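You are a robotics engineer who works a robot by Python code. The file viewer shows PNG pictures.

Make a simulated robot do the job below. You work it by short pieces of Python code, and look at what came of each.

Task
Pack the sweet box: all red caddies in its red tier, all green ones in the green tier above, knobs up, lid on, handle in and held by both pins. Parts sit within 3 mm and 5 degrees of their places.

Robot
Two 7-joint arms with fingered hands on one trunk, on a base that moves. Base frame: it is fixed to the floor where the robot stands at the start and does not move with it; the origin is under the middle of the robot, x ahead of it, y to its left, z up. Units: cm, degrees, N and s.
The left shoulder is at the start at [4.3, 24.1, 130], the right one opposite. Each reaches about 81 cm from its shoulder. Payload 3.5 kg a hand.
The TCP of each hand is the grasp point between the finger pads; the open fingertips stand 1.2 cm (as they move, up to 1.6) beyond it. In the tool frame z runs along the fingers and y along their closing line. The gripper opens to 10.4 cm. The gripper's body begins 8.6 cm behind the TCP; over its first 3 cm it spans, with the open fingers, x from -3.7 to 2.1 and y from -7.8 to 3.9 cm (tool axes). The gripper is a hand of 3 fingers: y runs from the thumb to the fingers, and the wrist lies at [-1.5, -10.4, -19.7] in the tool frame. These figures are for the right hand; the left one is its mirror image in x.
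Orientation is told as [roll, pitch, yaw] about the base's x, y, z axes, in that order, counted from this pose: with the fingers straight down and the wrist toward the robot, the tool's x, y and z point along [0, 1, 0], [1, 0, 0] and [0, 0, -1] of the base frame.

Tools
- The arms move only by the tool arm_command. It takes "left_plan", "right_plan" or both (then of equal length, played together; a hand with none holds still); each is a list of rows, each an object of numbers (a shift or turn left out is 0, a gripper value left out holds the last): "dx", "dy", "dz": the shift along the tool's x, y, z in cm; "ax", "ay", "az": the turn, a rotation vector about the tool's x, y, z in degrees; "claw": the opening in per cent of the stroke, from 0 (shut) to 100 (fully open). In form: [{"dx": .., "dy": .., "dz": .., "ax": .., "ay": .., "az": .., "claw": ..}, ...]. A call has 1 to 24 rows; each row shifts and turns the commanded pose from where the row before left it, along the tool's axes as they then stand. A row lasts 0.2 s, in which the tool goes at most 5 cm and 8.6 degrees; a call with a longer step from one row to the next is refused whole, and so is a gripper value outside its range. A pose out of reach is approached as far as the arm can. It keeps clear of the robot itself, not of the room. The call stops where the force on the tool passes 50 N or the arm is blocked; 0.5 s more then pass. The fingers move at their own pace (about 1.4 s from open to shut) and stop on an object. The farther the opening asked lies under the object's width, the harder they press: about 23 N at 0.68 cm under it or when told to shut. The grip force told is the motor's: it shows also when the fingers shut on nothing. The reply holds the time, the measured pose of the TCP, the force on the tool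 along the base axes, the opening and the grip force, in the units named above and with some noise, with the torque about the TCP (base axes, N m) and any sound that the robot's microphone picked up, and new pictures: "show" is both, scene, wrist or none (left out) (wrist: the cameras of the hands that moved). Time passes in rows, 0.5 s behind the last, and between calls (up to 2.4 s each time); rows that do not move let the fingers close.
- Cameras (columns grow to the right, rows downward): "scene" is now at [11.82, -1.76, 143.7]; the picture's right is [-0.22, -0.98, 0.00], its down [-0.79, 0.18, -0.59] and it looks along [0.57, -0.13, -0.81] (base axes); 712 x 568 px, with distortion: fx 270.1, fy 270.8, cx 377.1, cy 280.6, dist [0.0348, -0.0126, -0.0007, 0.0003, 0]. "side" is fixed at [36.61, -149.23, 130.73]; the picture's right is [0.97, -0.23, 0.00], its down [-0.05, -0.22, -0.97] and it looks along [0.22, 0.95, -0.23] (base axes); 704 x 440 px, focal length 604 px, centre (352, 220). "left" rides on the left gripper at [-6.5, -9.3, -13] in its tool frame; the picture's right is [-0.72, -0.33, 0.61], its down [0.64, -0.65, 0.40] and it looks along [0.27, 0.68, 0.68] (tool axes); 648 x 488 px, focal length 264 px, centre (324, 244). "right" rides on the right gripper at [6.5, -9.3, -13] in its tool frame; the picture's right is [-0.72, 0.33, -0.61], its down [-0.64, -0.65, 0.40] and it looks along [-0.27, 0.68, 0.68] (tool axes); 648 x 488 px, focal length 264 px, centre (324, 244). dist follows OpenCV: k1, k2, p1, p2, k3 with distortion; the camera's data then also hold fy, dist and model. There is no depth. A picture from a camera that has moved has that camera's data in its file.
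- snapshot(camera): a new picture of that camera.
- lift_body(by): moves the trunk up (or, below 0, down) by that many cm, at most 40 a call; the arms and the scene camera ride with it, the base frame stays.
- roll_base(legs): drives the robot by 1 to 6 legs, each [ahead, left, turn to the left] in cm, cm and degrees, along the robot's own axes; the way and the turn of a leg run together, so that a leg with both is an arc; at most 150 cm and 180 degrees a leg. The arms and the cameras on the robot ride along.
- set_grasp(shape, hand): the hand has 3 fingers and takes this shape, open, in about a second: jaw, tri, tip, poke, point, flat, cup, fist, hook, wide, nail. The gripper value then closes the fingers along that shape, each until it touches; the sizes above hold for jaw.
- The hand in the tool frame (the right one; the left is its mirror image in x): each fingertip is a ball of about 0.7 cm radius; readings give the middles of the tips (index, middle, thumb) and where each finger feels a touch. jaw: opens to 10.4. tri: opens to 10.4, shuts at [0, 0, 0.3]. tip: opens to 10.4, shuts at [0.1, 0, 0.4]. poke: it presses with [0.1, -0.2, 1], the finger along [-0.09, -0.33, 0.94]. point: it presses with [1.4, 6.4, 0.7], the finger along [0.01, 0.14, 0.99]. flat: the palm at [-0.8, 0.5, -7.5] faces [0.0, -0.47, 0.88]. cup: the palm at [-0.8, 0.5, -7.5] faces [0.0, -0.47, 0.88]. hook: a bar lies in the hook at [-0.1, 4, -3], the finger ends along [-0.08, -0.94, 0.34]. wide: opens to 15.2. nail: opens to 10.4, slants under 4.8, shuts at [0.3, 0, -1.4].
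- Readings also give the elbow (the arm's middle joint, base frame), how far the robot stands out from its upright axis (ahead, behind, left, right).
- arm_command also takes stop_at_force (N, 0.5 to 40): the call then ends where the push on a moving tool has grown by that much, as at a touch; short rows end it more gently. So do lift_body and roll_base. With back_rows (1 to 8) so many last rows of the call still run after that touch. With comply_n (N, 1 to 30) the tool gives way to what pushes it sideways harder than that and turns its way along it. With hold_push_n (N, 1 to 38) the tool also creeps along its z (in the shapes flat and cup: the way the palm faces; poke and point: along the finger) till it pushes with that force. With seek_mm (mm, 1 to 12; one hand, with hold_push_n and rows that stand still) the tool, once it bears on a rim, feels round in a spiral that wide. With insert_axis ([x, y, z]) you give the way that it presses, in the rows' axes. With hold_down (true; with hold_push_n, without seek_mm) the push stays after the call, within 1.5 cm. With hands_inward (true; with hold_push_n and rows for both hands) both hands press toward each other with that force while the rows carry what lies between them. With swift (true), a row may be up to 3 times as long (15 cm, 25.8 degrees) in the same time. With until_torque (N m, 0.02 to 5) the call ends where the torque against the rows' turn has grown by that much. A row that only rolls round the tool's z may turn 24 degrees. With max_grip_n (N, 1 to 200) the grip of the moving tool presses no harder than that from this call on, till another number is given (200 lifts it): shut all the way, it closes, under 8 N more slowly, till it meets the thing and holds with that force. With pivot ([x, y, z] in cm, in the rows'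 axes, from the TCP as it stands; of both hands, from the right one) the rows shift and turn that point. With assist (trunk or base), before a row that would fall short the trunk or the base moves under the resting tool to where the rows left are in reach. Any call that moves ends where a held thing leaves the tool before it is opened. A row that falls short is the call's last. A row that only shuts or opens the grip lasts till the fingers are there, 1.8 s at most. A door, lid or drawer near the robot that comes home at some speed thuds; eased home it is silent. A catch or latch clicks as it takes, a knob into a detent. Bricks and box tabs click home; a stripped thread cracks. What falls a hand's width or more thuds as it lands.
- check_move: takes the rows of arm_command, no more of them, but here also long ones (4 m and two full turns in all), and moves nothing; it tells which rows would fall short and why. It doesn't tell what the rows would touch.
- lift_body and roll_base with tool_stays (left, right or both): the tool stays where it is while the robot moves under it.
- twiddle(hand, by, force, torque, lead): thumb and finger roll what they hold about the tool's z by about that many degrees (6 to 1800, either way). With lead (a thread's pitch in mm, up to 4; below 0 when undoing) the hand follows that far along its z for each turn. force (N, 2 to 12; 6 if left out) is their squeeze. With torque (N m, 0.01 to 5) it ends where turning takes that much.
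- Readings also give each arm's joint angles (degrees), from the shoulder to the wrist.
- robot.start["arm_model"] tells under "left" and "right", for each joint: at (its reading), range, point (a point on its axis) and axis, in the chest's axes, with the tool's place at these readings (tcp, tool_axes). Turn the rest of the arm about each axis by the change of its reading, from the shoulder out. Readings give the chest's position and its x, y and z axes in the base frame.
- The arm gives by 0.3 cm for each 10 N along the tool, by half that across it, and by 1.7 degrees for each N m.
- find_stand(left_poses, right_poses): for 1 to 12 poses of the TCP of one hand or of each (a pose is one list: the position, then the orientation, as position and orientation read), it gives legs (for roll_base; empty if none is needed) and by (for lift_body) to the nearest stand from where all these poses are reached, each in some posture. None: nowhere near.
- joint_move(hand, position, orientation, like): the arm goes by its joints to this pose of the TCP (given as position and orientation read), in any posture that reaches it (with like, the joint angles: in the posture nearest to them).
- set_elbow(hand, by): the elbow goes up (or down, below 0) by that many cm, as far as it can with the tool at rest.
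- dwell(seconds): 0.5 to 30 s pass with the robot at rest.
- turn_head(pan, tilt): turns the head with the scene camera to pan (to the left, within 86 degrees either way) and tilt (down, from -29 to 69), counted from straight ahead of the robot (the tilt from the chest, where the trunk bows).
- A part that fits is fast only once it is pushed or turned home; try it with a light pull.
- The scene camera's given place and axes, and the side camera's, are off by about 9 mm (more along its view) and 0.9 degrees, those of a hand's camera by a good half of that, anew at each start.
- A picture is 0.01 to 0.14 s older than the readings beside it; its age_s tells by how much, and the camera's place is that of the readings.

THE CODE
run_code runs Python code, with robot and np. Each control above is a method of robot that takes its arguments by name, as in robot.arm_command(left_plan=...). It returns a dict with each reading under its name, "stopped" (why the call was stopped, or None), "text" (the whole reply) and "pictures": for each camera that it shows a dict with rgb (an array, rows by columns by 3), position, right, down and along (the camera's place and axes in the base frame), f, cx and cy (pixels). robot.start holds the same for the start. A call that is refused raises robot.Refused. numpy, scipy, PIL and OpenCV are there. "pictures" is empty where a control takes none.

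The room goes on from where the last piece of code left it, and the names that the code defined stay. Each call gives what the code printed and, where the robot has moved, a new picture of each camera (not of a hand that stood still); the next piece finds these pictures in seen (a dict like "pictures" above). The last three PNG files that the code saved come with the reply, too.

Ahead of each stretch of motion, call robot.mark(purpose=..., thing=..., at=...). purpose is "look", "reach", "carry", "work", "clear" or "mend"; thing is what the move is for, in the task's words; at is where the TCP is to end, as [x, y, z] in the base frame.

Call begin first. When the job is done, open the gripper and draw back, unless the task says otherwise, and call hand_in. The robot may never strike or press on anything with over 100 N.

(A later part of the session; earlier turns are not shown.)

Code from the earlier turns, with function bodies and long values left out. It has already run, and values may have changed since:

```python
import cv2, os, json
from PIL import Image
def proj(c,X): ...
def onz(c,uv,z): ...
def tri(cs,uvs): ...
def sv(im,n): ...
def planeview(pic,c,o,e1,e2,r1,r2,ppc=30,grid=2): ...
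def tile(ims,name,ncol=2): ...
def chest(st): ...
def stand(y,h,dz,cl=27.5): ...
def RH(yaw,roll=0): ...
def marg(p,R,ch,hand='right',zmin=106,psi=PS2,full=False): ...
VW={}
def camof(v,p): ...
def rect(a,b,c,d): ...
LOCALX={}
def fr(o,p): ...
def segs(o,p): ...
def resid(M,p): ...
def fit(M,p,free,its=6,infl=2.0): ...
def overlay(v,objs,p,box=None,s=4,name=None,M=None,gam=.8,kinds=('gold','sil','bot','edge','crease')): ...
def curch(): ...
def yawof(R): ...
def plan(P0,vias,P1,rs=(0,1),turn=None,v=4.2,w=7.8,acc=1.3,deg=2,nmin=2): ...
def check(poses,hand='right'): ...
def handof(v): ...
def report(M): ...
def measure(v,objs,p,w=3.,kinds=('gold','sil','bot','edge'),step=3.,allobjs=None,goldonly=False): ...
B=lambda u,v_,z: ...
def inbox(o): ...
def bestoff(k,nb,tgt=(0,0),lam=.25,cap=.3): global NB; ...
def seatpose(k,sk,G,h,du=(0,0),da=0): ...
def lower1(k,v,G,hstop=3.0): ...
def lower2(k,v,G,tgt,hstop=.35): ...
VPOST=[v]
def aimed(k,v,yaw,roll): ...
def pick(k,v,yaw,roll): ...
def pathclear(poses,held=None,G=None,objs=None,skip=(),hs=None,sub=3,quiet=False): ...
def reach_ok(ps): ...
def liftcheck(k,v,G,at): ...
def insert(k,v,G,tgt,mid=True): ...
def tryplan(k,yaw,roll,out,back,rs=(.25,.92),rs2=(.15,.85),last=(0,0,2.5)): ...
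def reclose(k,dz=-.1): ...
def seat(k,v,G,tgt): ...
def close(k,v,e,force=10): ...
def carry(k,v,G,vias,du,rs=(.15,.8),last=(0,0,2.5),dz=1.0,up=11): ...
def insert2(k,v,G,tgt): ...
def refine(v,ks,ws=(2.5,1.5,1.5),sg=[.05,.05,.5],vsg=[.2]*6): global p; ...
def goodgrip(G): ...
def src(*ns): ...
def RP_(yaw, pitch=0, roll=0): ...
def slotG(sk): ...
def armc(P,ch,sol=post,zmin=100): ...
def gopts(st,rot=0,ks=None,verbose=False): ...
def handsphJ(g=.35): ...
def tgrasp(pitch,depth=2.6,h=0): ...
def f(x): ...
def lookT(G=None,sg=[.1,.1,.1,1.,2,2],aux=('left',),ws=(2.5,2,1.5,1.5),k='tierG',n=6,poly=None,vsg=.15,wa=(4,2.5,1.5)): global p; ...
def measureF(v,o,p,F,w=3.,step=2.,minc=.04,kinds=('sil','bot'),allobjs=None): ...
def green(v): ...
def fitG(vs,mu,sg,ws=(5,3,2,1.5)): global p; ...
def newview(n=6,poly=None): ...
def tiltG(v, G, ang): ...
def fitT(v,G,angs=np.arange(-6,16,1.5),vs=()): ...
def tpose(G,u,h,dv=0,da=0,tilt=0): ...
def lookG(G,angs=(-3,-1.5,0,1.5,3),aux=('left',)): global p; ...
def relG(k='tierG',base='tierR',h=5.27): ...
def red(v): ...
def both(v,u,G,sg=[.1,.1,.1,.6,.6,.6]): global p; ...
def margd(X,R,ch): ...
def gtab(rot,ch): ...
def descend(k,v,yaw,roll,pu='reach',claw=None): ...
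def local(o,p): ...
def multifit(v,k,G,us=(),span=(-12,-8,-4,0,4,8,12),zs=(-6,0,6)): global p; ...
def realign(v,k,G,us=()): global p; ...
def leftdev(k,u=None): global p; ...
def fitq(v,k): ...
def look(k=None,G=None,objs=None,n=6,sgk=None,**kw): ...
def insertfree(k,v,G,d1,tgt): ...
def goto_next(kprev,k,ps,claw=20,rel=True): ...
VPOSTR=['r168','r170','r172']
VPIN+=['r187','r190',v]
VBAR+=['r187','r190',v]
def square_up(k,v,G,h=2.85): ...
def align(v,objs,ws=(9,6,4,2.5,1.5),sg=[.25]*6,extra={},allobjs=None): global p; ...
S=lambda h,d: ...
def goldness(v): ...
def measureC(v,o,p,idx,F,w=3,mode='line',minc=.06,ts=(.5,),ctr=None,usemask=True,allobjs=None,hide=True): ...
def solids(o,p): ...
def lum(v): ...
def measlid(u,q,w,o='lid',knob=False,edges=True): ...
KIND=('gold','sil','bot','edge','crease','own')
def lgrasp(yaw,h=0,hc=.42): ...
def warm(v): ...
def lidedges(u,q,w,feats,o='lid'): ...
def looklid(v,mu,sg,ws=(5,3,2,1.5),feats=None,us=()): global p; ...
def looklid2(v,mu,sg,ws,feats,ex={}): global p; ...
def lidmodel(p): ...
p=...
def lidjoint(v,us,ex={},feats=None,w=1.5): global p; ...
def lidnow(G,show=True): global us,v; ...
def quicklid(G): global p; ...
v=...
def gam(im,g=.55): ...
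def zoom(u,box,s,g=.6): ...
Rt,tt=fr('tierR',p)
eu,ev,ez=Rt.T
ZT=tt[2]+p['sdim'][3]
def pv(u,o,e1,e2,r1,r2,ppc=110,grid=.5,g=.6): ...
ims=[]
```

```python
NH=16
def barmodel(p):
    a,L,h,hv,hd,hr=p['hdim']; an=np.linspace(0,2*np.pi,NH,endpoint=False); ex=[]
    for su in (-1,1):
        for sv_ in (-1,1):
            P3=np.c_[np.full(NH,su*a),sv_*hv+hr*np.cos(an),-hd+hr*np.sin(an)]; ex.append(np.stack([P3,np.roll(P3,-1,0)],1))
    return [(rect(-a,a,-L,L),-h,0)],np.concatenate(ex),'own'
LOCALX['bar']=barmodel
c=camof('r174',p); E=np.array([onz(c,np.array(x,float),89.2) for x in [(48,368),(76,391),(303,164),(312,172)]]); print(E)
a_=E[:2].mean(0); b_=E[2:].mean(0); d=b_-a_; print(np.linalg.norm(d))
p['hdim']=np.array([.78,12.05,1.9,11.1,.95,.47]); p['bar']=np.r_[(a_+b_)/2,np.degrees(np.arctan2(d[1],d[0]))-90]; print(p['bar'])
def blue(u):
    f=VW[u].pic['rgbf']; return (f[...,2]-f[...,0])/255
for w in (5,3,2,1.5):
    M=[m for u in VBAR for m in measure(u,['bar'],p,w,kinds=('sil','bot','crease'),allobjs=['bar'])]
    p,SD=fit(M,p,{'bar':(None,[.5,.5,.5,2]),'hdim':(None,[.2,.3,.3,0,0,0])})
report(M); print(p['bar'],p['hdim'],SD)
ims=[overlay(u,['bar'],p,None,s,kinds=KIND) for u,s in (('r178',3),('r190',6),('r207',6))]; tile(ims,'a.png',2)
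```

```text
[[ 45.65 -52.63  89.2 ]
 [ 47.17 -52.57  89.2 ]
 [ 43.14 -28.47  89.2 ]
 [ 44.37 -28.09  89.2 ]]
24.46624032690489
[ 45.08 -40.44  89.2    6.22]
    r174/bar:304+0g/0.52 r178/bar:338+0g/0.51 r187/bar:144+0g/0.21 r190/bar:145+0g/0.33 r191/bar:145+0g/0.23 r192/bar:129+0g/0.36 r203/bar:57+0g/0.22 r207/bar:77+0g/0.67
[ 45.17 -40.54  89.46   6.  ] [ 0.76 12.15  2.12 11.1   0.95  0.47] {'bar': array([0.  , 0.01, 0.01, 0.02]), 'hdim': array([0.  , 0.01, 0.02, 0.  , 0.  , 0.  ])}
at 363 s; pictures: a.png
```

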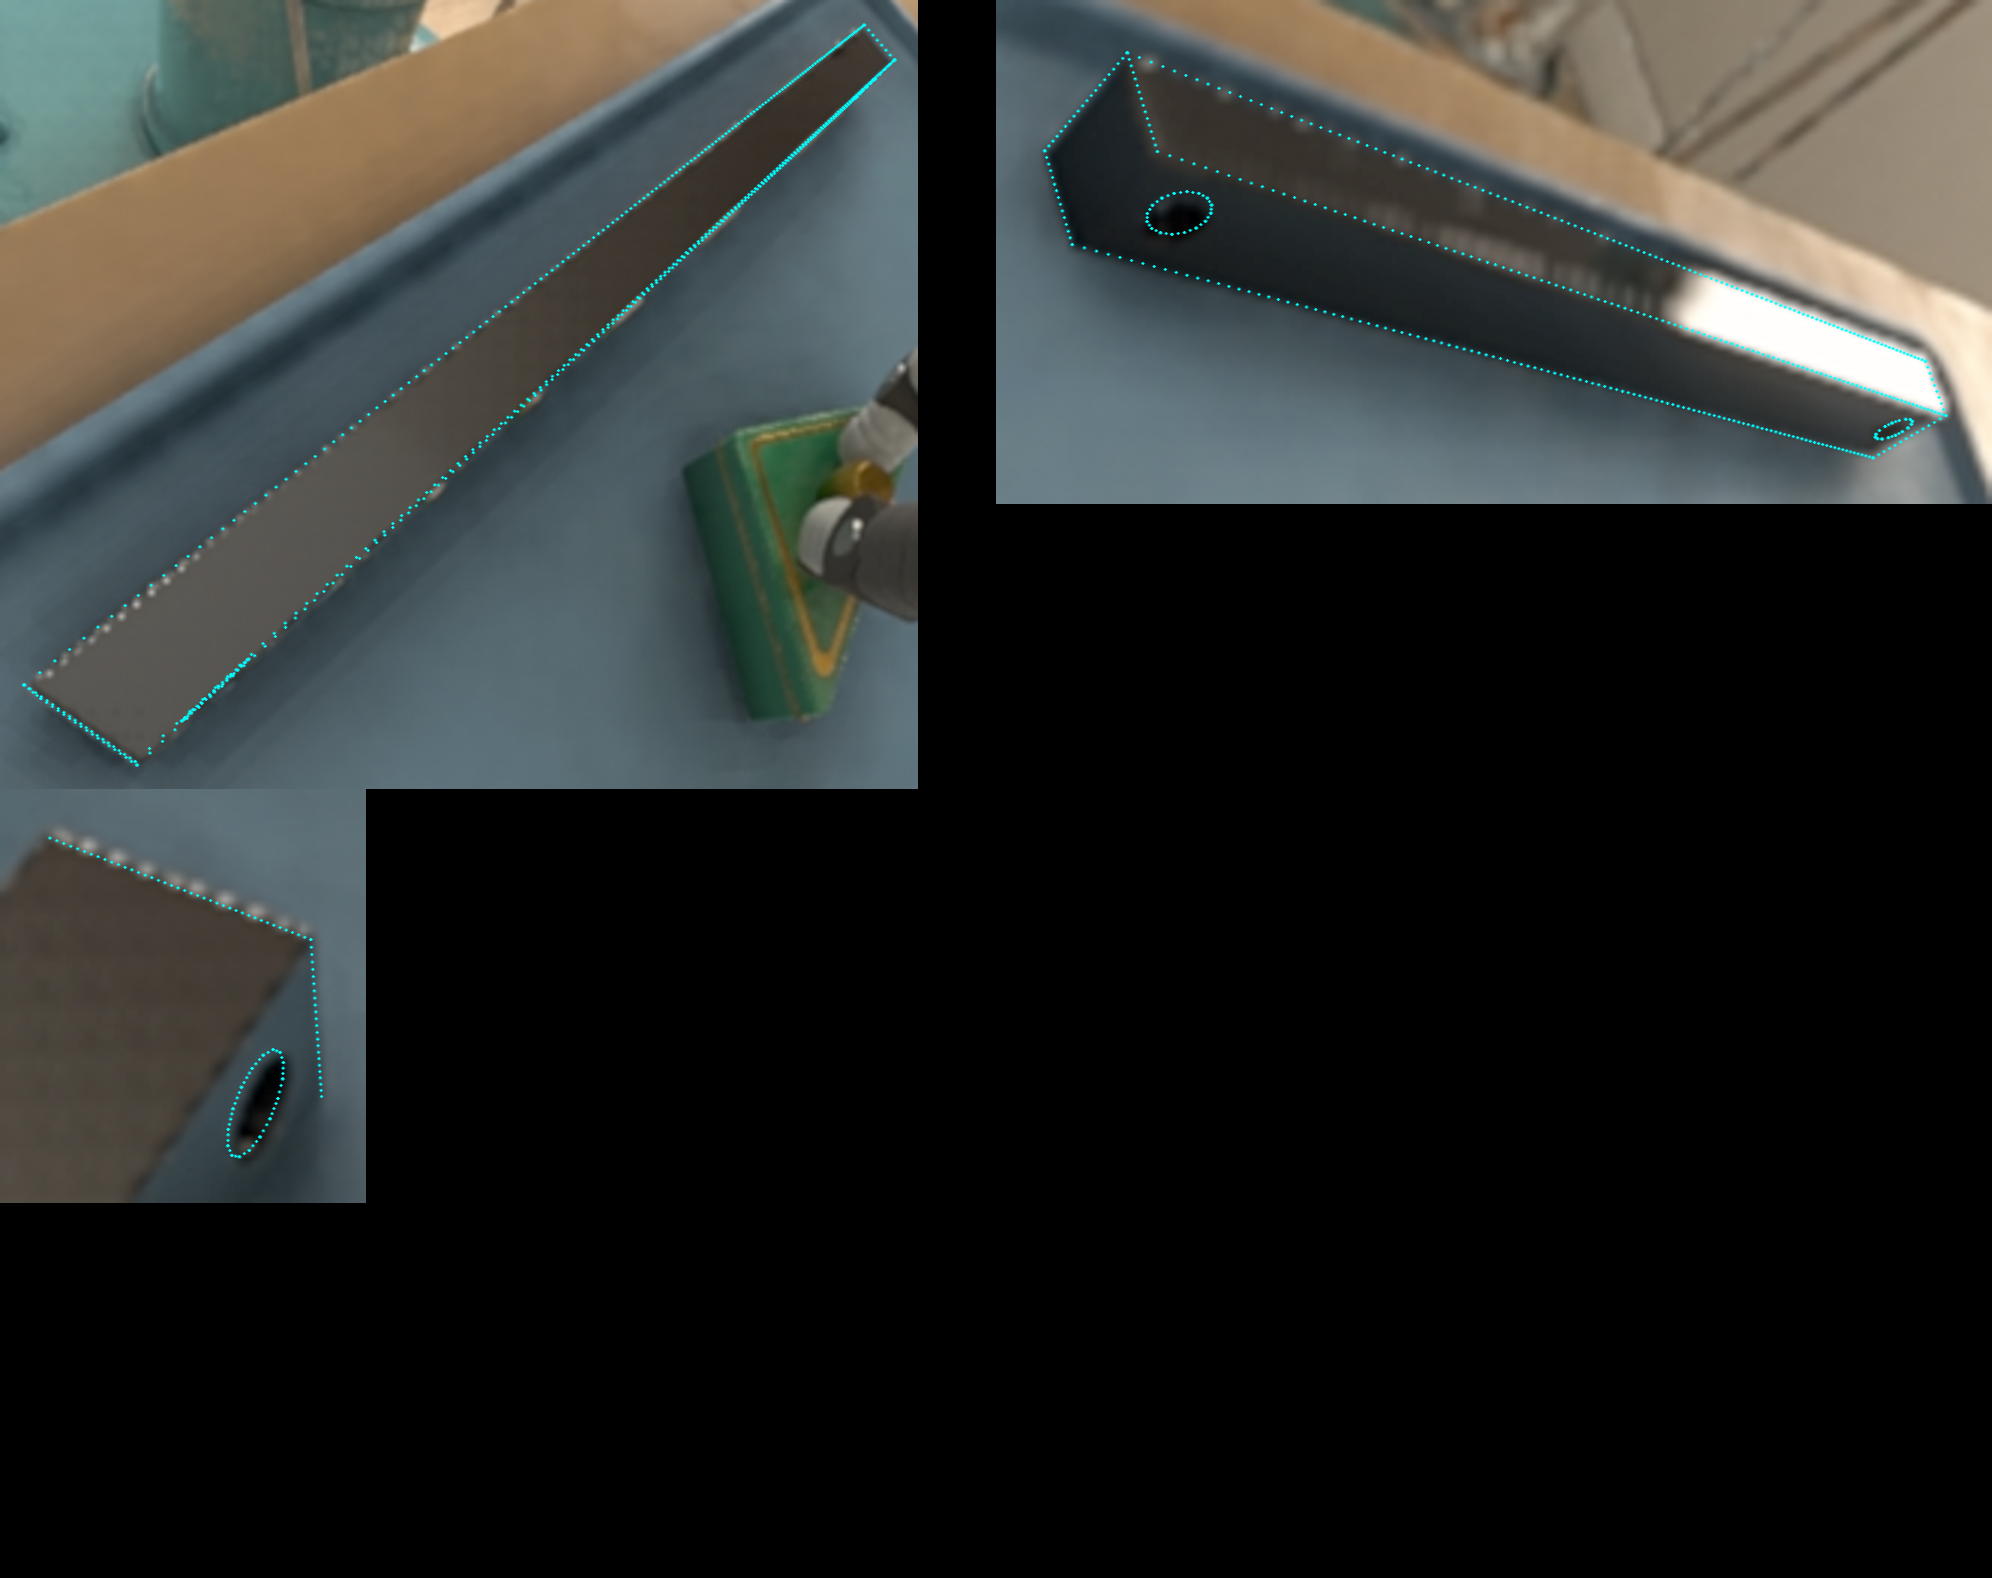

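```python
p['hdim'][4]=1.05; p['hdim'][2]=2.1
ims=[]
for u in ['r162','r165','r167','r190']:
    c=camof(u,p); uv=proj(c,np.array([[43,-56,89],[53,-56,89],[43,-68,89],[54,-68,89]])); a=np.clip(uv.min(0)-10,0,[648,488]).astype(int); b=np.clip(uv.max(0)+10,0,[648,488]).astype(int); print(u,np.round(c['t'],1),a,b)
    im=zoom(u,(*a,*b),4,.8); cv2.putText(im,u,(5,20),0,.7,(255,255,255),2); ims.append(im)
tile(ims,'a.png',2)
```

```text
r162 [ 53.3 -71.  106.2] [  0 115] [275 362]
r165 [ 53.4 -71.3 103.8] [ 0 86] [291 346]
r167 [ 53.4 -71.3 108.7] [  0 130] [264 357]
r190 [ 62.3 -65.  102.8] [0 0] [246 188]
at 363 s; pictures: none, as the robot has not moved
```

View /tmp/a.png

```text
The path /tmp/a.png does not exist. Please provide a valid path.
```

```python
import os; print(os.getcwd()); tile(ims,'pins.png',2)
```

```text
/workdir/runs/start0
at 363 s; pictures: none, as the robot has not moved
```

```python
sv(ims[1],'a.png'); sv(ims[3],'b.png')
```

```text
at 363 s; pictures: a.png, b.png
```

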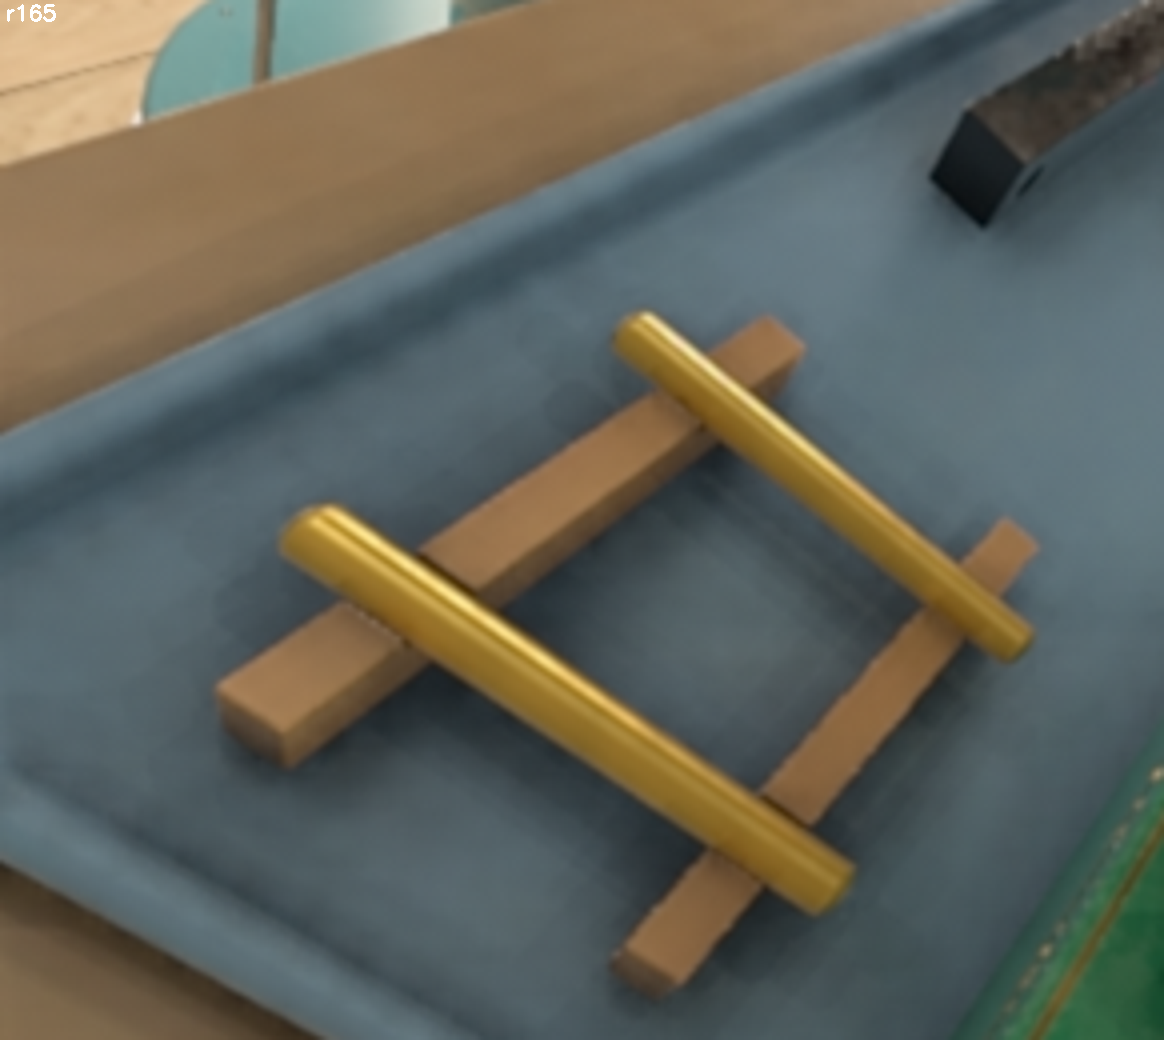

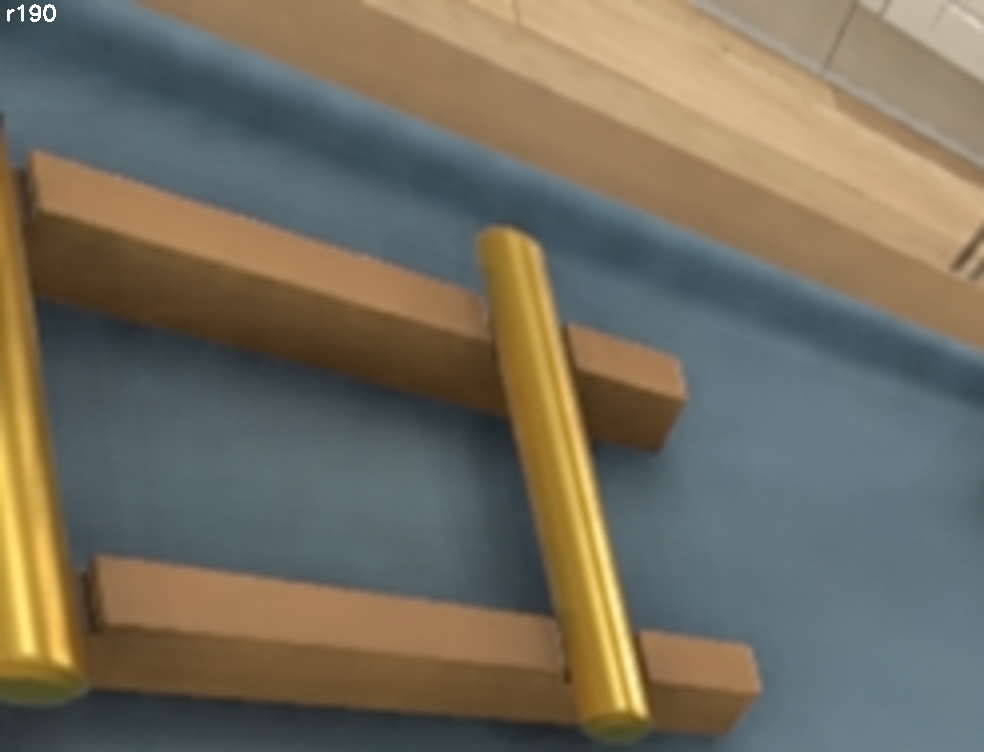

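```python
NG=72; NE=24
def pinmodel(p):
    L,r,b=p['pdim'][:3]; a=np.linspace(0,2*np.pi,NG,endpoint=False); C=np.c_[np.cos(a),np.sin(a)]
    g=np.stack([np.c_[np.full(NG,-L+b),r*C],np.c_[np.full(NG,L-b),r*C]],1)
    e=np.linspace(0,2*np.pi,NE,endpoint=False); E=np.c_[np.cos(e),np.sin(e)]/np.cos(np.pi/NE); ex=[g]
    for s in (-1,1):
        P3=np.c_[np.full(NE,s*(L-.3*b)),(r-.3*b)*E]; ex.append(np.stack([P3,np.roll(P3,-1,0)],1))
    q=r*.7; return [(rect(-L+b,L-b,-q,q),-q,q)],np.concatenate(ex),'own'
LOCALX['pin']=pinmodel
def pinsil(u,o,q):
    c=camof(u,q); R,t=fr(o,q); e=R.T@(c['t']-t); L,r=q['pdim'][:2]
    a0=np.arctan2(e[2],e[1]); da=np.arccos(r/np.hypot(e[1],e[2])); gi=[12+int(round((a0+s*da)/(2*np.pi)*NG))%NG for s in (-1,1)]
    an=(np.arange(NE)+.5)*2*np.pi/NE; front=np.cos(an-a0)>np.cos(da); ei=[]
    for k,s in enumerate((-1,1)):
        vis=s*e[0]>L; sel=(~front if vis else front)&(np.abs(np.cos(an-a0))>.35); ei+=list(12+NG+k*NE+np.where(sel)[0])
    return np.array(gi),np.array(ei)
def yellow(u):
    f=VW[u].pic['rgbf']; return (f[...,1]-f[...,2]+.3*(f[...,0]-f[...,2]))/255
def measpin(u,o,q,w,F=None,ts=None,ends=(0,1),minc=.05,allobjs=None,hide=False):
    gi,ei=pinsil(u,o,q); F=yellow(u) if F is None else F; R,t=fr(o,q); ts=np.linspace(.04,.96,40) if ts is None else ts; M=[]
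    for i in gi: M+=measureC(u,o,q,np.array([i]),F,w,'edge',minc=minc,ts=ts,ctr=t,hide=hide,allobjs=allobjs)
    for k in ends:
        e=ei[(ei-12-NG)//NE==k]
        if len(e): M+=measureC(u,o,q,e,F,w,'edge',minc=minc,ts=(.5,),ctr=t+R[:,0]*(2*k-1)*(q['pdim'][0]-1),hide=hide,allobjs=allobjs)
    return M
def showpin(u,os_,q,box=None,s=5,M=None,g=.8,im=None):
    c=camof(u,q); X=[]
    for o in os_:
        gi,ei=pinsil(u,o,q); S=segs(o,q); X+=[S[i,0]+(S[i,1]-S[i,0])*np.linspace(0,1,50)[:,None] for i in gi]+[S[ei].mean(1)]
    uv=proj(c,np.concatenate(X))
    if box is None: box=(*np.clip(uv.min(0)-15,0,[648,488]).astype(int),*np.clip(uv.max(0)+15,0,[648,488]).astype(int))
    if im is None: im=zoom(u,box,s,g)
    for x in (uv-box[:2])*s-.5:
        if abs(x).max()<1e4: cv2.circle(im,(int(x[0]*16),int(x[1]*16)),16,(0,255,255),-1,cv2.LINE_AA,4)
    for m in M or []:
        if m['v']==u:
            for x in (m['uv']-box[:2])*s-.5: cv2.circle(im,(int(x[0]*16),int(x[1]*16)),12,(255,0,0),-1,cv2.LINE_AA,4)
    return im
c1,c2=camof('r165',p),camof('r190',p); U1=lambda x,y:np.array([x/4,86+y/4]); U2=lambda x,y:np.array([x/4,y/4])
A=tri([c1,c2],[U1(632,328),U2(508,240)]); Bq=tri([c1,c2],[U1(1018,642),U2(615,724)]); print(A,Bq,np.linalg.norm(A-Bq))
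A2=onz(c1,U1(310,530),A[2]); B2=onz(c1,U1(832,888),A[2]); print(A2,B2)
mk=lambda a,b:np.r_[(a+b)/2,np.degrees(np.arctan2(*(b-a)[[1,0]])),0,0]
p['pin_1']=mk(A,Bq); p['pin_2']=mk(A2,B2); p['pdim']=np.array([np.linalg.norm(A-Bq)/2,.42,.05])
for w in (4,2.5,1.5):
    M=[m for u in VPIN for o in ('pin_1','pin_2') for m in measpin(u,o,p,w)]
    p,SD=fit(M,p,{'pin_1':(None,[.5,.5,.5,3,0,0]),'pin_2':(None,[.5,.5,.5,3,0,0]),'pdim':(None,[.3,.1,0])})
print(p['pin_1'],p['pin_2'],p['pdim'],SD,np.concatenate(resid(M,p)).std())
tile([showpin(u,['pin_1','pin_2'],p,s=4,M=M) for u in ('r165','r190')],'a.png',2)
```

```text
[ 46.79 -61.6   88.98] [ 54.   -60.73  88.77] 7.265352825308872
[ 47.39 -66.55  88.98] [ 54.52 -65.75  88.98]
[ 50.4  -61.17  88.86   6.09   0.     0.  ] [ 50.98 -66.16  89.01   6.17   0.     0.  ] [3.68 0.37 0.05] {'pin_1': array([0.01, 0.  , 0.01, 0.05, 0.  , 0.  ]), 'pin_2': array([0.01, 0.  , 0.01, 0.05, 0.  , 0.  ]), 'pdim': array([0., 0., 0.])} 0.6165118869494083
at 363 s; pictures: a.png
```

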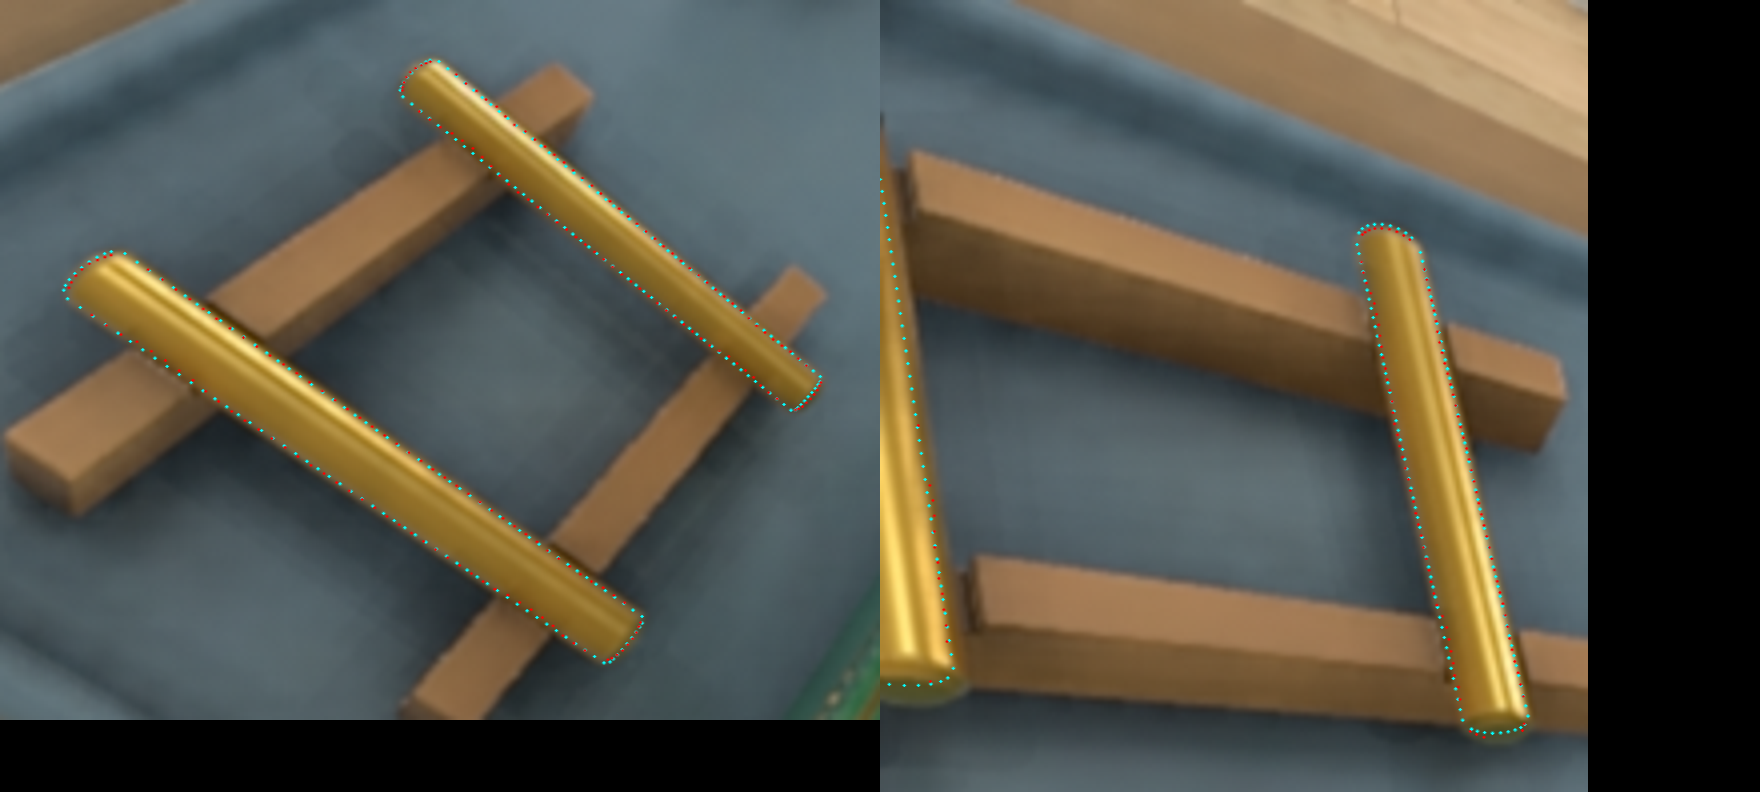

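```python
def yel2(u):
    f=VW[u].pic['rgbf']; y=(f[...,1]-f[...,2]+.3*(f[...,0]-f[...,2])); return np.clip(y,-40,35)/255
for w in (4,2.5,1.5,1.5):
    M=[m for u in VPIN for o in ('pin_1','pin_2') for m in measpin(u,o,p,w,yel2(u))]
    p,SD=fit(M,p,{'pin_1':(None,[.5,.5,.5,3,0,0]),'pin_2':(None,[.5,.5,.5,3,0,0]),'pdim':(None,[.3,.1,0])})
print(p['pin_1'],p['pin_2'],p['pdim'],np.concatenate(resid(M,p)).std())
P1c=tri([c1,c2],[U1(772,316),U2(682,360)]); P2c=tri([c1,c2],[U1(805,346),U2(686,398)]); P3c=tri([c1,c2],[U1(1007,518),U2(753,645)]); P4c=tri([c1,c2],[U1(1040,546),U2(762,688)])
Rp,tp=fr('pin_1',p); print(np.round([Rp.T@(x-tp) for x in (P1c,P2c,P3c,P4c)],2)); zr=np.mean([P1c[2],P2c[2],P3c[2],P4c[2]])
print(np.round([Rp.T@(onz(c1,U1(*x),zr)-tp) for x in ((216,688),(284,735),(613,955),(680,983))],2))
tile([showpin(u,['pin_1','pin_2'],p,s=4,M=M) for u in ('r165','r190')],'a.png',2)
```

```text
[ 50.4  -61.16  88.84   6.05   0.     0.  ] [ 50.98 -66.13  88.96   6.16   0.     0.  ] [3.73 0.43 0.05] 0.6461850909136829
[[-2.79  2.09 -0.14]
 [-2.11  2.04 -0.15]
 [ 2.14  2.09 -0.15]
 [ 2.89  2.03 -0.08]]
[[-2.81 -6.85 -0.13]
 [-2.03 -6.88 -0.13]
 [ 2.09 -6.99 -0.13]
 [ 2.9  -6.86 -0.13]]
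at 363 s; pictures: a.png
```

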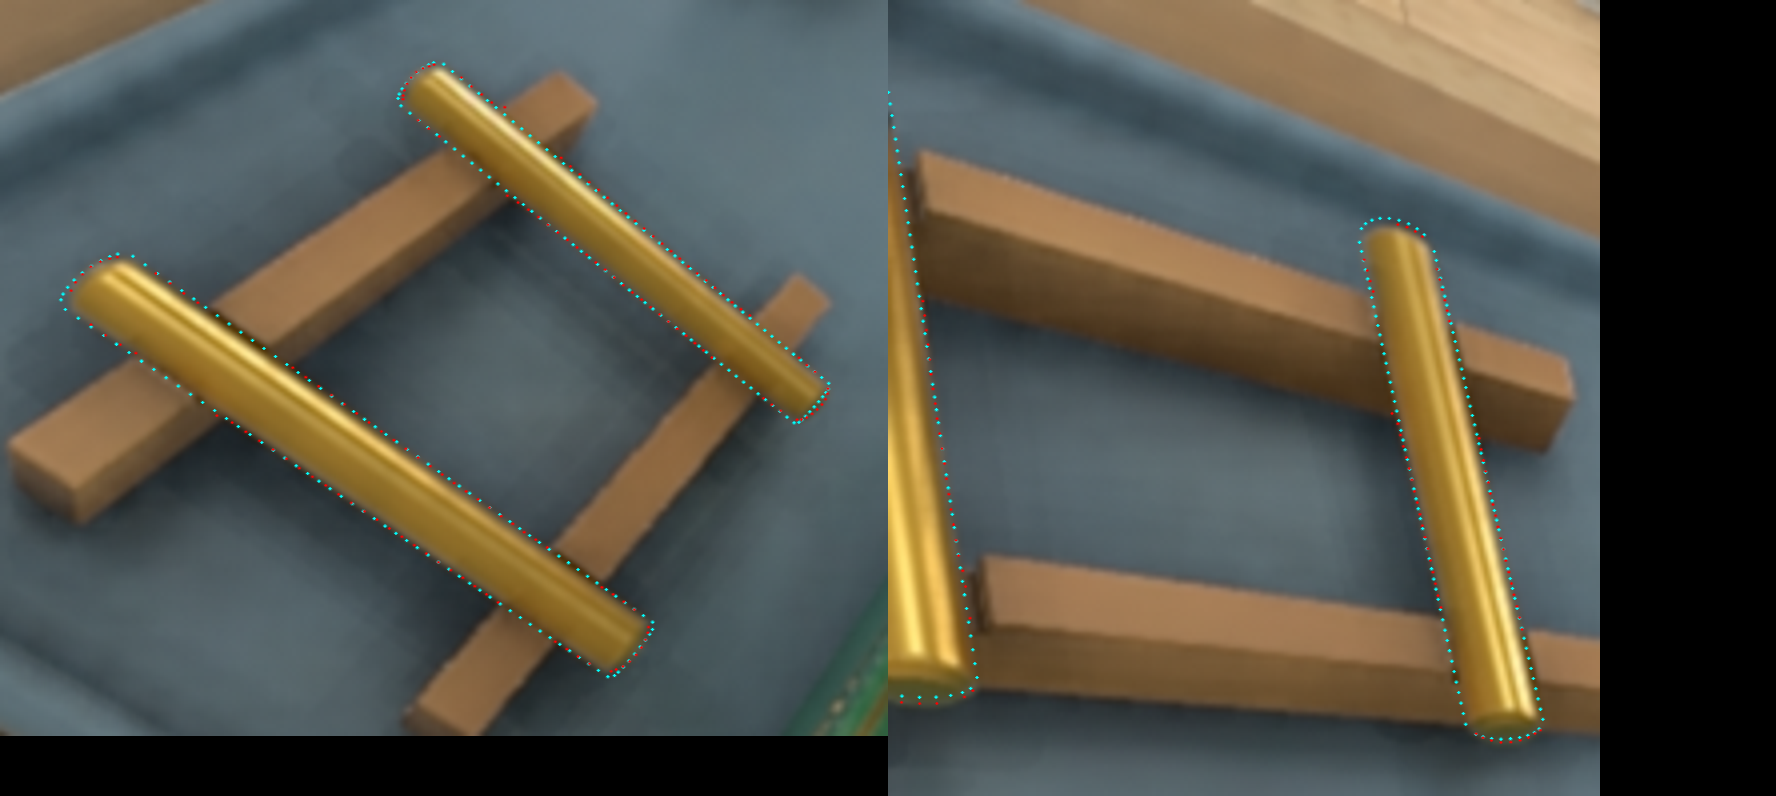

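```python
p['pdim'][:2]=[3.68,.40]
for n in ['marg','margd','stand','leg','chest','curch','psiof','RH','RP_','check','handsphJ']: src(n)
```

```text
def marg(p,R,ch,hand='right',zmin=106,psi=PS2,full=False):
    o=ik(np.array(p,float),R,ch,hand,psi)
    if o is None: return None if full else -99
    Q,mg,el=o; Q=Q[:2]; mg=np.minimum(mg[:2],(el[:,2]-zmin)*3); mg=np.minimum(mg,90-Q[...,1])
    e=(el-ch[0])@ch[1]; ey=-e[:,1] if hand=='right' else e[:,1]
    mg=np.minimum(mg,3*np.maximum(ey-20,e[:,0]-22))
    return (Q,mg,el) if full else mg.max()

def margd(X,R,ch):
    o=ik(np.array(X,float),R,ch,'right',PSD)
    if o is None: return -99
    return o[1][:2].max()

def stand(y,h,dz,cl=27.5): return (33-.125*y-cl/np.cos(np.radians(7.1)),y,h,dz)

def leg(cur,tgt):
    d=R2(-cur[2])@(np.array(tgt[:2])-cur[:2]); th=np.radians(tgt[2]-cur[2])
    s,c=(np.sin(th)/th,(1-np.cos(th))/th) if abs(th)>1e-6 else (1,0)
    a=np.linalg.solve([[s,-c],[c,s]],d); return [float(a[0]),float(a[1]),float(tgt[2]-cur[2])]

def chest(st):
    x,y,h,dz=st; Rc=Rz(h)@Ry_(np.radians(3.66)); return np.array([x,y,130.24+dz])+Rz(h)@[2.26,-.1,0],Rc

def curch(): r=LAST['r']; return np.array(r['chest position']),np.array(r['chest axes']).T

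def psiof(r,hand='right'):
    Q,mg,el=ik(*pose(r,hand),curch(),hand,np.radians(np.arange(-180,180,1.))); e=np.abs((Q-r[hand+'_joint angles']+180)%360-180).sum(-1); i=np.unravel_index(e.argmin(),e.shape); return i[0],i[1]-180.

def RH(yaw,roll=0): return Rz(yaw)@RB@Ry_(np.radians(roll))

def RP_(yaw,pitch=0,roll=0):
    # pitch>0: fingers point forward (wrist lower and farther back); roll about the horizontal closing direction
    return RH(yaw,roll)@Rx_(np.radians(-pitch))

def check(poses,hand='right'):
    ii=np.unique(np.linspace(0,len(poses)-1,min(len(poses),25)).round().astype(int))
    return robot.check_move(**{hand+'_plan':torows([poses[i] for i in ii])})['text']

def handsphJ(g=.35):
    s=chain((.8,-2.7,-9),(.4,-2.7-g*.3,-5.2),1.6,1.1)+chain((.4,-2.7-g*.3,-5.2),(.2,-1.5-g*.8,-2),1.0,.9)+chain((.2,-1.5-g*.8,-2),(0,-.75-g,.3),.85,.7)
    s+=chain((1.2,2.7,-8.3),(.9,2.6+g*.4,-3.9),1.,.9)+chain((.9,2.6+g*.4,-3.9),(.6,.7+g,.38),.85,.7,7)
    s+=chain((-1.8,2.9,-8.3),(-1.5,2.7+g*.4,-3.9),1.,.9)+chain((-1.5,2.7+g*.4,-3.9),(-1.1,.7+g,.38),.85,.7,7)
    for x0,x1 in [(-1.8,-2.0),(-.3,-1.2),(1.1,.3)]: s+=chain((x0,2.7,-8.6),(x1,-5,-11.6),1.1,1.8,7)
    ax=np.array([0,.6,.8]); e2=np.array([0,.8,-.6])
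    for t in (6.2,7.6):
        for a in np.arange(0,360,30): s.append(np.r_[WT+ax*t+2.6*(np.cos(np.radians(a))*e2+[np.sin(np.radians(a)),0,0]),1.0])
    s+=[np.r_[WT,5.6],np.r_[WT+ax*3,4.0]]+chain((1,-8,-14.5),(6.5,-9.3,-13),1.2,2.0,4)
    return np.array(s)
at 363 s; pictures: none, as the robot has not moved
```

```python
yb=p['tierR'][3]; ZH=ZT-1.05
KP={'barpick':(fr('bar',p)[1]+[0,0,-.6],RH(6)),'barup':(fr('bar',p)[1]+[0,0,10],RH(8)),'barplace':(B(0,0,105),RH(yb)),'barhov':(B(0,0,109),RH(yb)),
'pin1':(p['pin_1'][:3],RH(96)),'pin2':(p['pin_2'][:3],RH(96)),'pinup':(p['pin_1'][:3]+[0,10,14],RH(100)),'L0':(B(-9,11.1,ZH),RH(yb+90)),'L1':(B(-4,11.1,ZH),RH(yb+90)),'R0':(B(-9,-11.1,ZH),RH(yb+90)),'R1':(B(-4,-11.1,ZH),RH(yb+90))}
print(list(KP))
print('now',[int(marg(*P_,curch())) for P_ in KP.values()])
for st in [stand(y,h,dz,26.5) for y in (-17,-24,-30) for h in (44,33,22,10) for dz in (0,8)]:
    print(np.round(st,1),[int(marg(*P_,chest(st))) for P_ in KP.values()])
H=handof(v); Hp=KP['barpick']
ps=plan(H,[H[0]+[0,0,12],H[0]+[-2,-22,12],Hp[0]+[0,0,12]],Hp,rs=(.15,.8)); print(check(ps))
```

```text
['barpick', 'barup', 'barplace', 'barhov', 'pin1', 'pin2', 'pinup', 'L0', 'L1', 'R0', 'R1']
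now [3, -12, 28, 27, 15, 14, 9, 37, 45, 10, 21]
[  8.4 -17.   44.    0. ] [4, -12, 28, 27, 15, 14, 9, 37, 45, 10, 21]
[  8.4 -17.   44.    8. ] [8, 0, 30, 30, 24, -99, 13, 43, 43, 16, 26]
[  8.4 -17.   33.    0. ] [3, -13, 29, 27, 22, 21, 13, 30, 30, 20, 32]
[  8.4 -17.   33.    8. ] [19, -1, 30, 29, 32, -3, 20, 30, 30, 26, 37]
[  8.4 -17.   22.    0. ] [5, -10, 25, 25, 28, 23, 23, 20, 17, 31, 44]
[  8.4 -17.   22.    8. ] [21, 1, 25, 25, 31, -2, 29, 19, 15, 37, 50]
[  8.4 -17.   10.    0. ] [10, -4, 11, 11, 27, 23, 21, 4, -3, 38, 29]
[  8.4 -17.   10.    8. ] [25, 6, 10, 10, 21, -99, 27, 2, -7, 35, 30]
[  9.3 -24.   44.    0. ] [-1, -99, 28, 28, 16, 17, 11, 29, 30, 18, 29]
[  9.3 -24.   44.    8. ] [15, -6, 30, 29, 24, 24, 17, 30, 30, 24, 35]
[  9.3 -24.   33.    0. ] [0, -99, 25, 26, 23, 21, 20, 21, 18, 30, 42]
[  9.3 -24.   33.    8. ] [16, -5, 25, 25, 31, 31, 24, 19, 15, 35, 47]
[  9.3 -24.   22.    0. ] [3, -14, 11, 11, 30, 29, 27, 4, -4, 42, 37]
[  9.3 -24.   22.    8. ] [19, -1, 10, 11, 37, 33, 32, 2, -99, 41, 34]
[  9.3 -24.   10.    0. ] [9, -5, -5, -4, 28, 27, 24, -19, -99, 30, 26]
[  9.3 -24.   10.    8. ] [24, 5, -7, -5, 36, 30, 29, -99, -99, 29, 24]
[ 10. -30.  44.   0.] [-2, -99, 28, 28, 16, 17, 14, 24, 22, 28, 39]
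[ 10. -30.  44.   8.] [14, -8, 28, 28, 26, 24, 20, 22, 18, 34, 45]
[ 10. -30.  33.   0.] [0, -99, 13, 13, 21, 22, 16, 6, -99, 40, 45]
[ 10. -30.  33.   8.] [16, -5, 11, 13, 32, 31, 23, 2, -99, 46, 42]
[ 10. -30.  22.   0.] [4, -12, -4, -3, 31, 31, 22, -99, -99, 29, 30]
[ 10. -30.  22.   8.] [20, 0, -7, -5, 39, 38, 28, -99, -99, 30, 30]
[ 10. -30.  10.   0.] [11, -3, -99, -99, 26, 27, 29, -99, -99, 20, 13]
[ 10. -30.  10.   8.] [26, 7, -99, -99, 37, 36, 34, -99, -99, 18, 10]
right hand would fall short: row 7, 8, 9, 10, 11, 12, 13, 14, 15, 16, 17 (row 7: joint 4 at its end (1 is at the shoulder); short by 2.1 cm and 2.0 degrees; another posture of the arm reaches the last pose; with assist the robot looks for a place from which the rows are in reach)
right fingertips at the last pose, as now bent (base frame): [[46.1, -39.8, 88.1], [46.5, -41.5, 88.1], [43.2, -40.7, 88.2]]
at 363 s; pictures: scene, side
```

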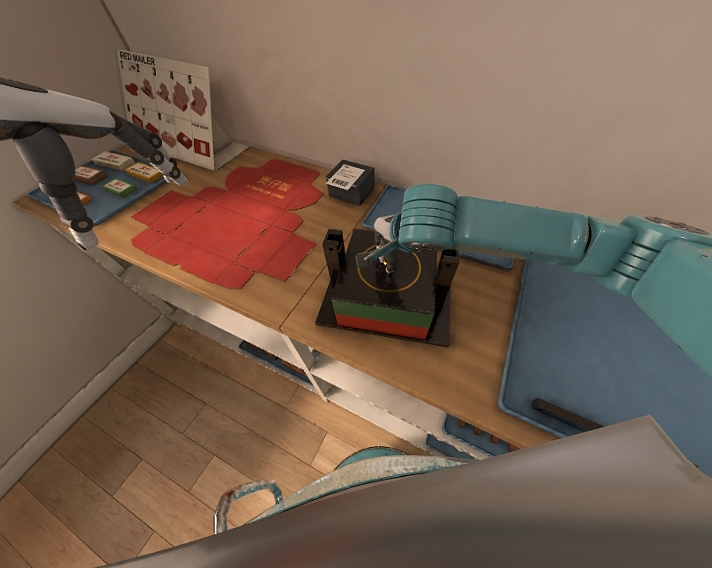

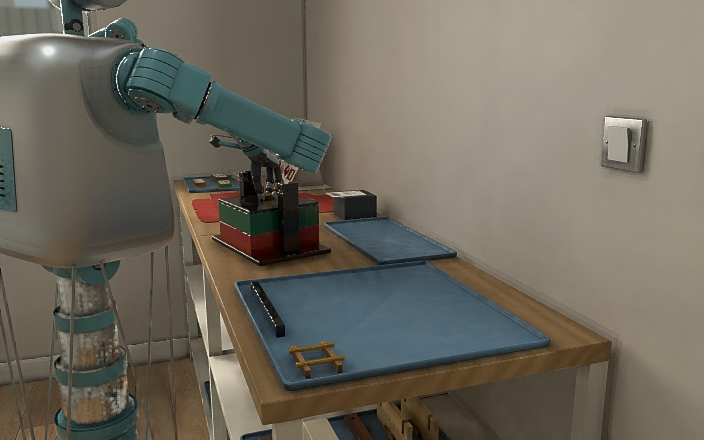

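```python
KP['mid']=(np.array([52,-20,106.]),RH(14)); KP['barup']=(fr('bar',p)[1]+[2,2,9],RH(8))
out=[]
for y in (-13,-17,-21,-25,-29):
  for h in (44,38,32,26,20):
    for cl in (26.5,30,33,36,39):
      for dz in (0,5):
        st=stand(y,h,dz,cl); m=[int(marg(*P_,chest(st))) for P_ in KP.values()]; out.append((min(m),st,m))
out.sort(key=lambda x:-x[0]); print(list(KP))
for m,st,mm in out[:12]: print(np.round(st,1),mm)
print()
for m,st,mm in [o for o in out if o[1][3]==0][:10]: print(np.round(st,1),mm)
print([int(marg(KP['barpick'][0]+[0,0,z],RH(186),curch())) for z in (0,10)],int(marg(B(0,0,105),RH(yb+180),curch())))
```

```text
['barpick', 'barup', 'barplace', 'barhov', 'pin1', 'pin2', 'pinup', 'L0', 'L1', 'R0', 'R1', 'mid']
[  2.4 -21.   26.    5. ] [19, 6, 24, 25, 31, 9, 26, 17, 6, 49, 49, 18]
[ -0.2 -25.   38.    5. ] [17, 4, 30, 30, 35, 20, 26, 27, 10, 47, 50, 17]
[  2.4 -21.   32.    5. ] [17, 3, 30, 30, 32, 11, 25, 27, 21, 42, 52, 13]
[ -0.7 -21.   32.    0. ] [12, 2, 30, 30, 26, 13, 22, 27, 20, 46, 51, 16]
[  5.4 -21.   26.    5. ] [15, 1, 23, 24, 31, 25, 27, 17, 10, 42, 51, 13]
[ -0.2 -25.   44.    5. ] [16, 1, 36, 36, 29, 18, 21, 30, 30, 40, 45, 11]
[  8.4 -17.   20.    5. ] [15, 0, 22, 23, 29, 16, 25, 17, 13, 36, 50, 8]
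[  4.9 -17.   20.    0. ] [10, 0, 24, 24, 26, 16, 21, 18, 12, 41, 49, 12]
[  2.4 -21.   44.    5. ] [15, 0, 37, 34, 26, 3, 17, 39, 35, 29, 40, 3]
[  2.4 -21.   38.    5. ] [16, 0, 33, 33, 31, 10, 20, 30, 30, 35, 45, 7]
[ -0.7 -21.   38.    0. ] [10, 0, 35, 35, 28, 13, 18, 29, 30, 39, 42, 10]
[  2.4 -21.   26.    0. ] [10, 0, 25, 25, 28, 23, 23, 18, 9, 46, 51, 16]

[ -0.7 -21.   32.    0. ] [12, 2, 30, 30, 26, 13, 22, 27, 20, 46, 51, 16]
[  4.9 -17.   20.    0. ] [10, 0, 24, 24, 26, 16, 21, 18, 12, 41, 49, 12]
[ -0.7 -21.   38.    0. ] [10, 0, 35, 35, 28, 13, 18, 29, 30, 39, 42, 10]
[  2.4 -21.   26.    0. ] [10, 0, 25, 25, 28, 23, 23, 18, 9, 46, 51, 16]
[ -3.2 -25.   44.    0. ] [10, 0, 38, 38, 27, 20, 18, 29, 24, 38, 42, 14]
[  5.4 -21.   20.    0. ] [9, -1, 16, 16, 28, 24, 22, 8, -1, 46, 39, 16]
[ -0.7 -21.   44.    0. ] [9, -2, 37, 35, 23, 8, 14, 42, 36, 32, 36, 5]
[ -0.2 -25.   38.    0. ] [8, -2, 30, 29, 29, 27, 20, 28, 18, 44, 48, 14]
[  7.9 -13.   20.    0. ] [8, -3, 30, 29, 24, 4, 21, 26, 23, 29, 42, 2]
[  4.9 -17.   26.    0. ] [8, -3, 30, 30, 27, 19, 22, 27, 23, 35, 48, 6]
[15, 11] 23
at 363 s; pictures: none, as the robot has not moved
```

```python
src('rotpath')
def railmodel(p): return [(rect(-2.87,-2.1,-6.9,2.05),-1.55,-.1),(rect(2.1,2.87,-6.9,2.05),-1.55,-.1)],np.zeros((0,2,3)),'edge'
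LOCALX['rack']=railmodel; p['rack']=p['pin_1'].copy()
OBJ=['tierR','stand','tierG','lid','bar','rack','pin_1','pin_2']
H=handof(v); Rb,tb=fr('bar',p); yB=p['bar'][3]
PINB=np.array([-.1,-.05,.36])
def bgrasp(h=0,dep=.9): R=RH(yB+180); return tb+[0,0,-dep+h]-R@PINB,R
Hp=bgrasp(4.5)
ps=plan(H,[H[0]+[0,0,10],H[0]+[1,-16,12],Hp[0]+[2,8,10],Hp[0]+[0,0,4]],Hp,rs=(.1,.9),turn=None,v=4.2); print(len(ps),[round(yawof(x[1])) for x in ps]); print(check(ps))
HS=handsphJ(1.6); pathclear(ps,skip=('lid',))
print([int(marg(*x,curch())) for x in ps])
Hq=(B(0,0,109),RH(yb+180)); H0_=bgrasp(0)
ps2=plan(H0_,[H0_[0]+[1,1,12],Hq[0]+[2,-18,3]],Hq,rs=(.2,.9)); print(check(ps+[H0_]+ps2+[(B(0,0,105),RH(yb+180))])); print([int(marg(*x,curch())) for x in ps2])
```

```text
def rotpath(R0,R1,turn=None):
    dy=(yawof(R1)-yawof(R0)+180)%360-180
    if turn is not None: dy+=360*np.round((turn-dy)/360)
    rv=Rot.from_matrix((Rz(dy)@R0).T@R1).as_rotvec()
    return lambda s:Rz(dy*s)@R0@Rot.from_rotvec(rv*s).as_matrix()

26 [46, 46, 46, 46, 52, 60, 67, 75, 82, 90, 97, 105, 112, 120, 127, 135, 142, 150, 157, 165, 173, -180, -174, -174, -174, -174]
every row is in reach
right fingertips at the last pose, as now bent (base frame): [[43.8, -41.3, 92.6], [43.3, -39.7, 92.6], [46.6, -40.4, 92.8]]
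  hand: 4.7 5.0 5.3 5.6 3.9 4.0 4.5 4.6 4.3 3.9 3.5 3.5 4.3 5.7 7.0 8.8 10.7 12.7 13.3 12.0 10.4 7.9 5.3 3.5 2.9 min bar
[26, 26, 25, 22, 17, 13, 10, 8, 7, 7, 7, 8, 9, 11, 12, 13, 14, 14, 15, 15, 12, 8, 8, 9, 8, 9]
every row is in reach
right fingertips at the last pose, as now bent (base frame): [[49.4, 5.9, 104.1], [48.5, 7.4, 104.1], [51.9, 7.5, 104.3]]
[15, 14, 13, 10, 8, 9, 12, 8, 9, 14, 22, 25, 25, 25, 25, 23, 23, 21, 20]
at 363 s; pictures: scene, side
```

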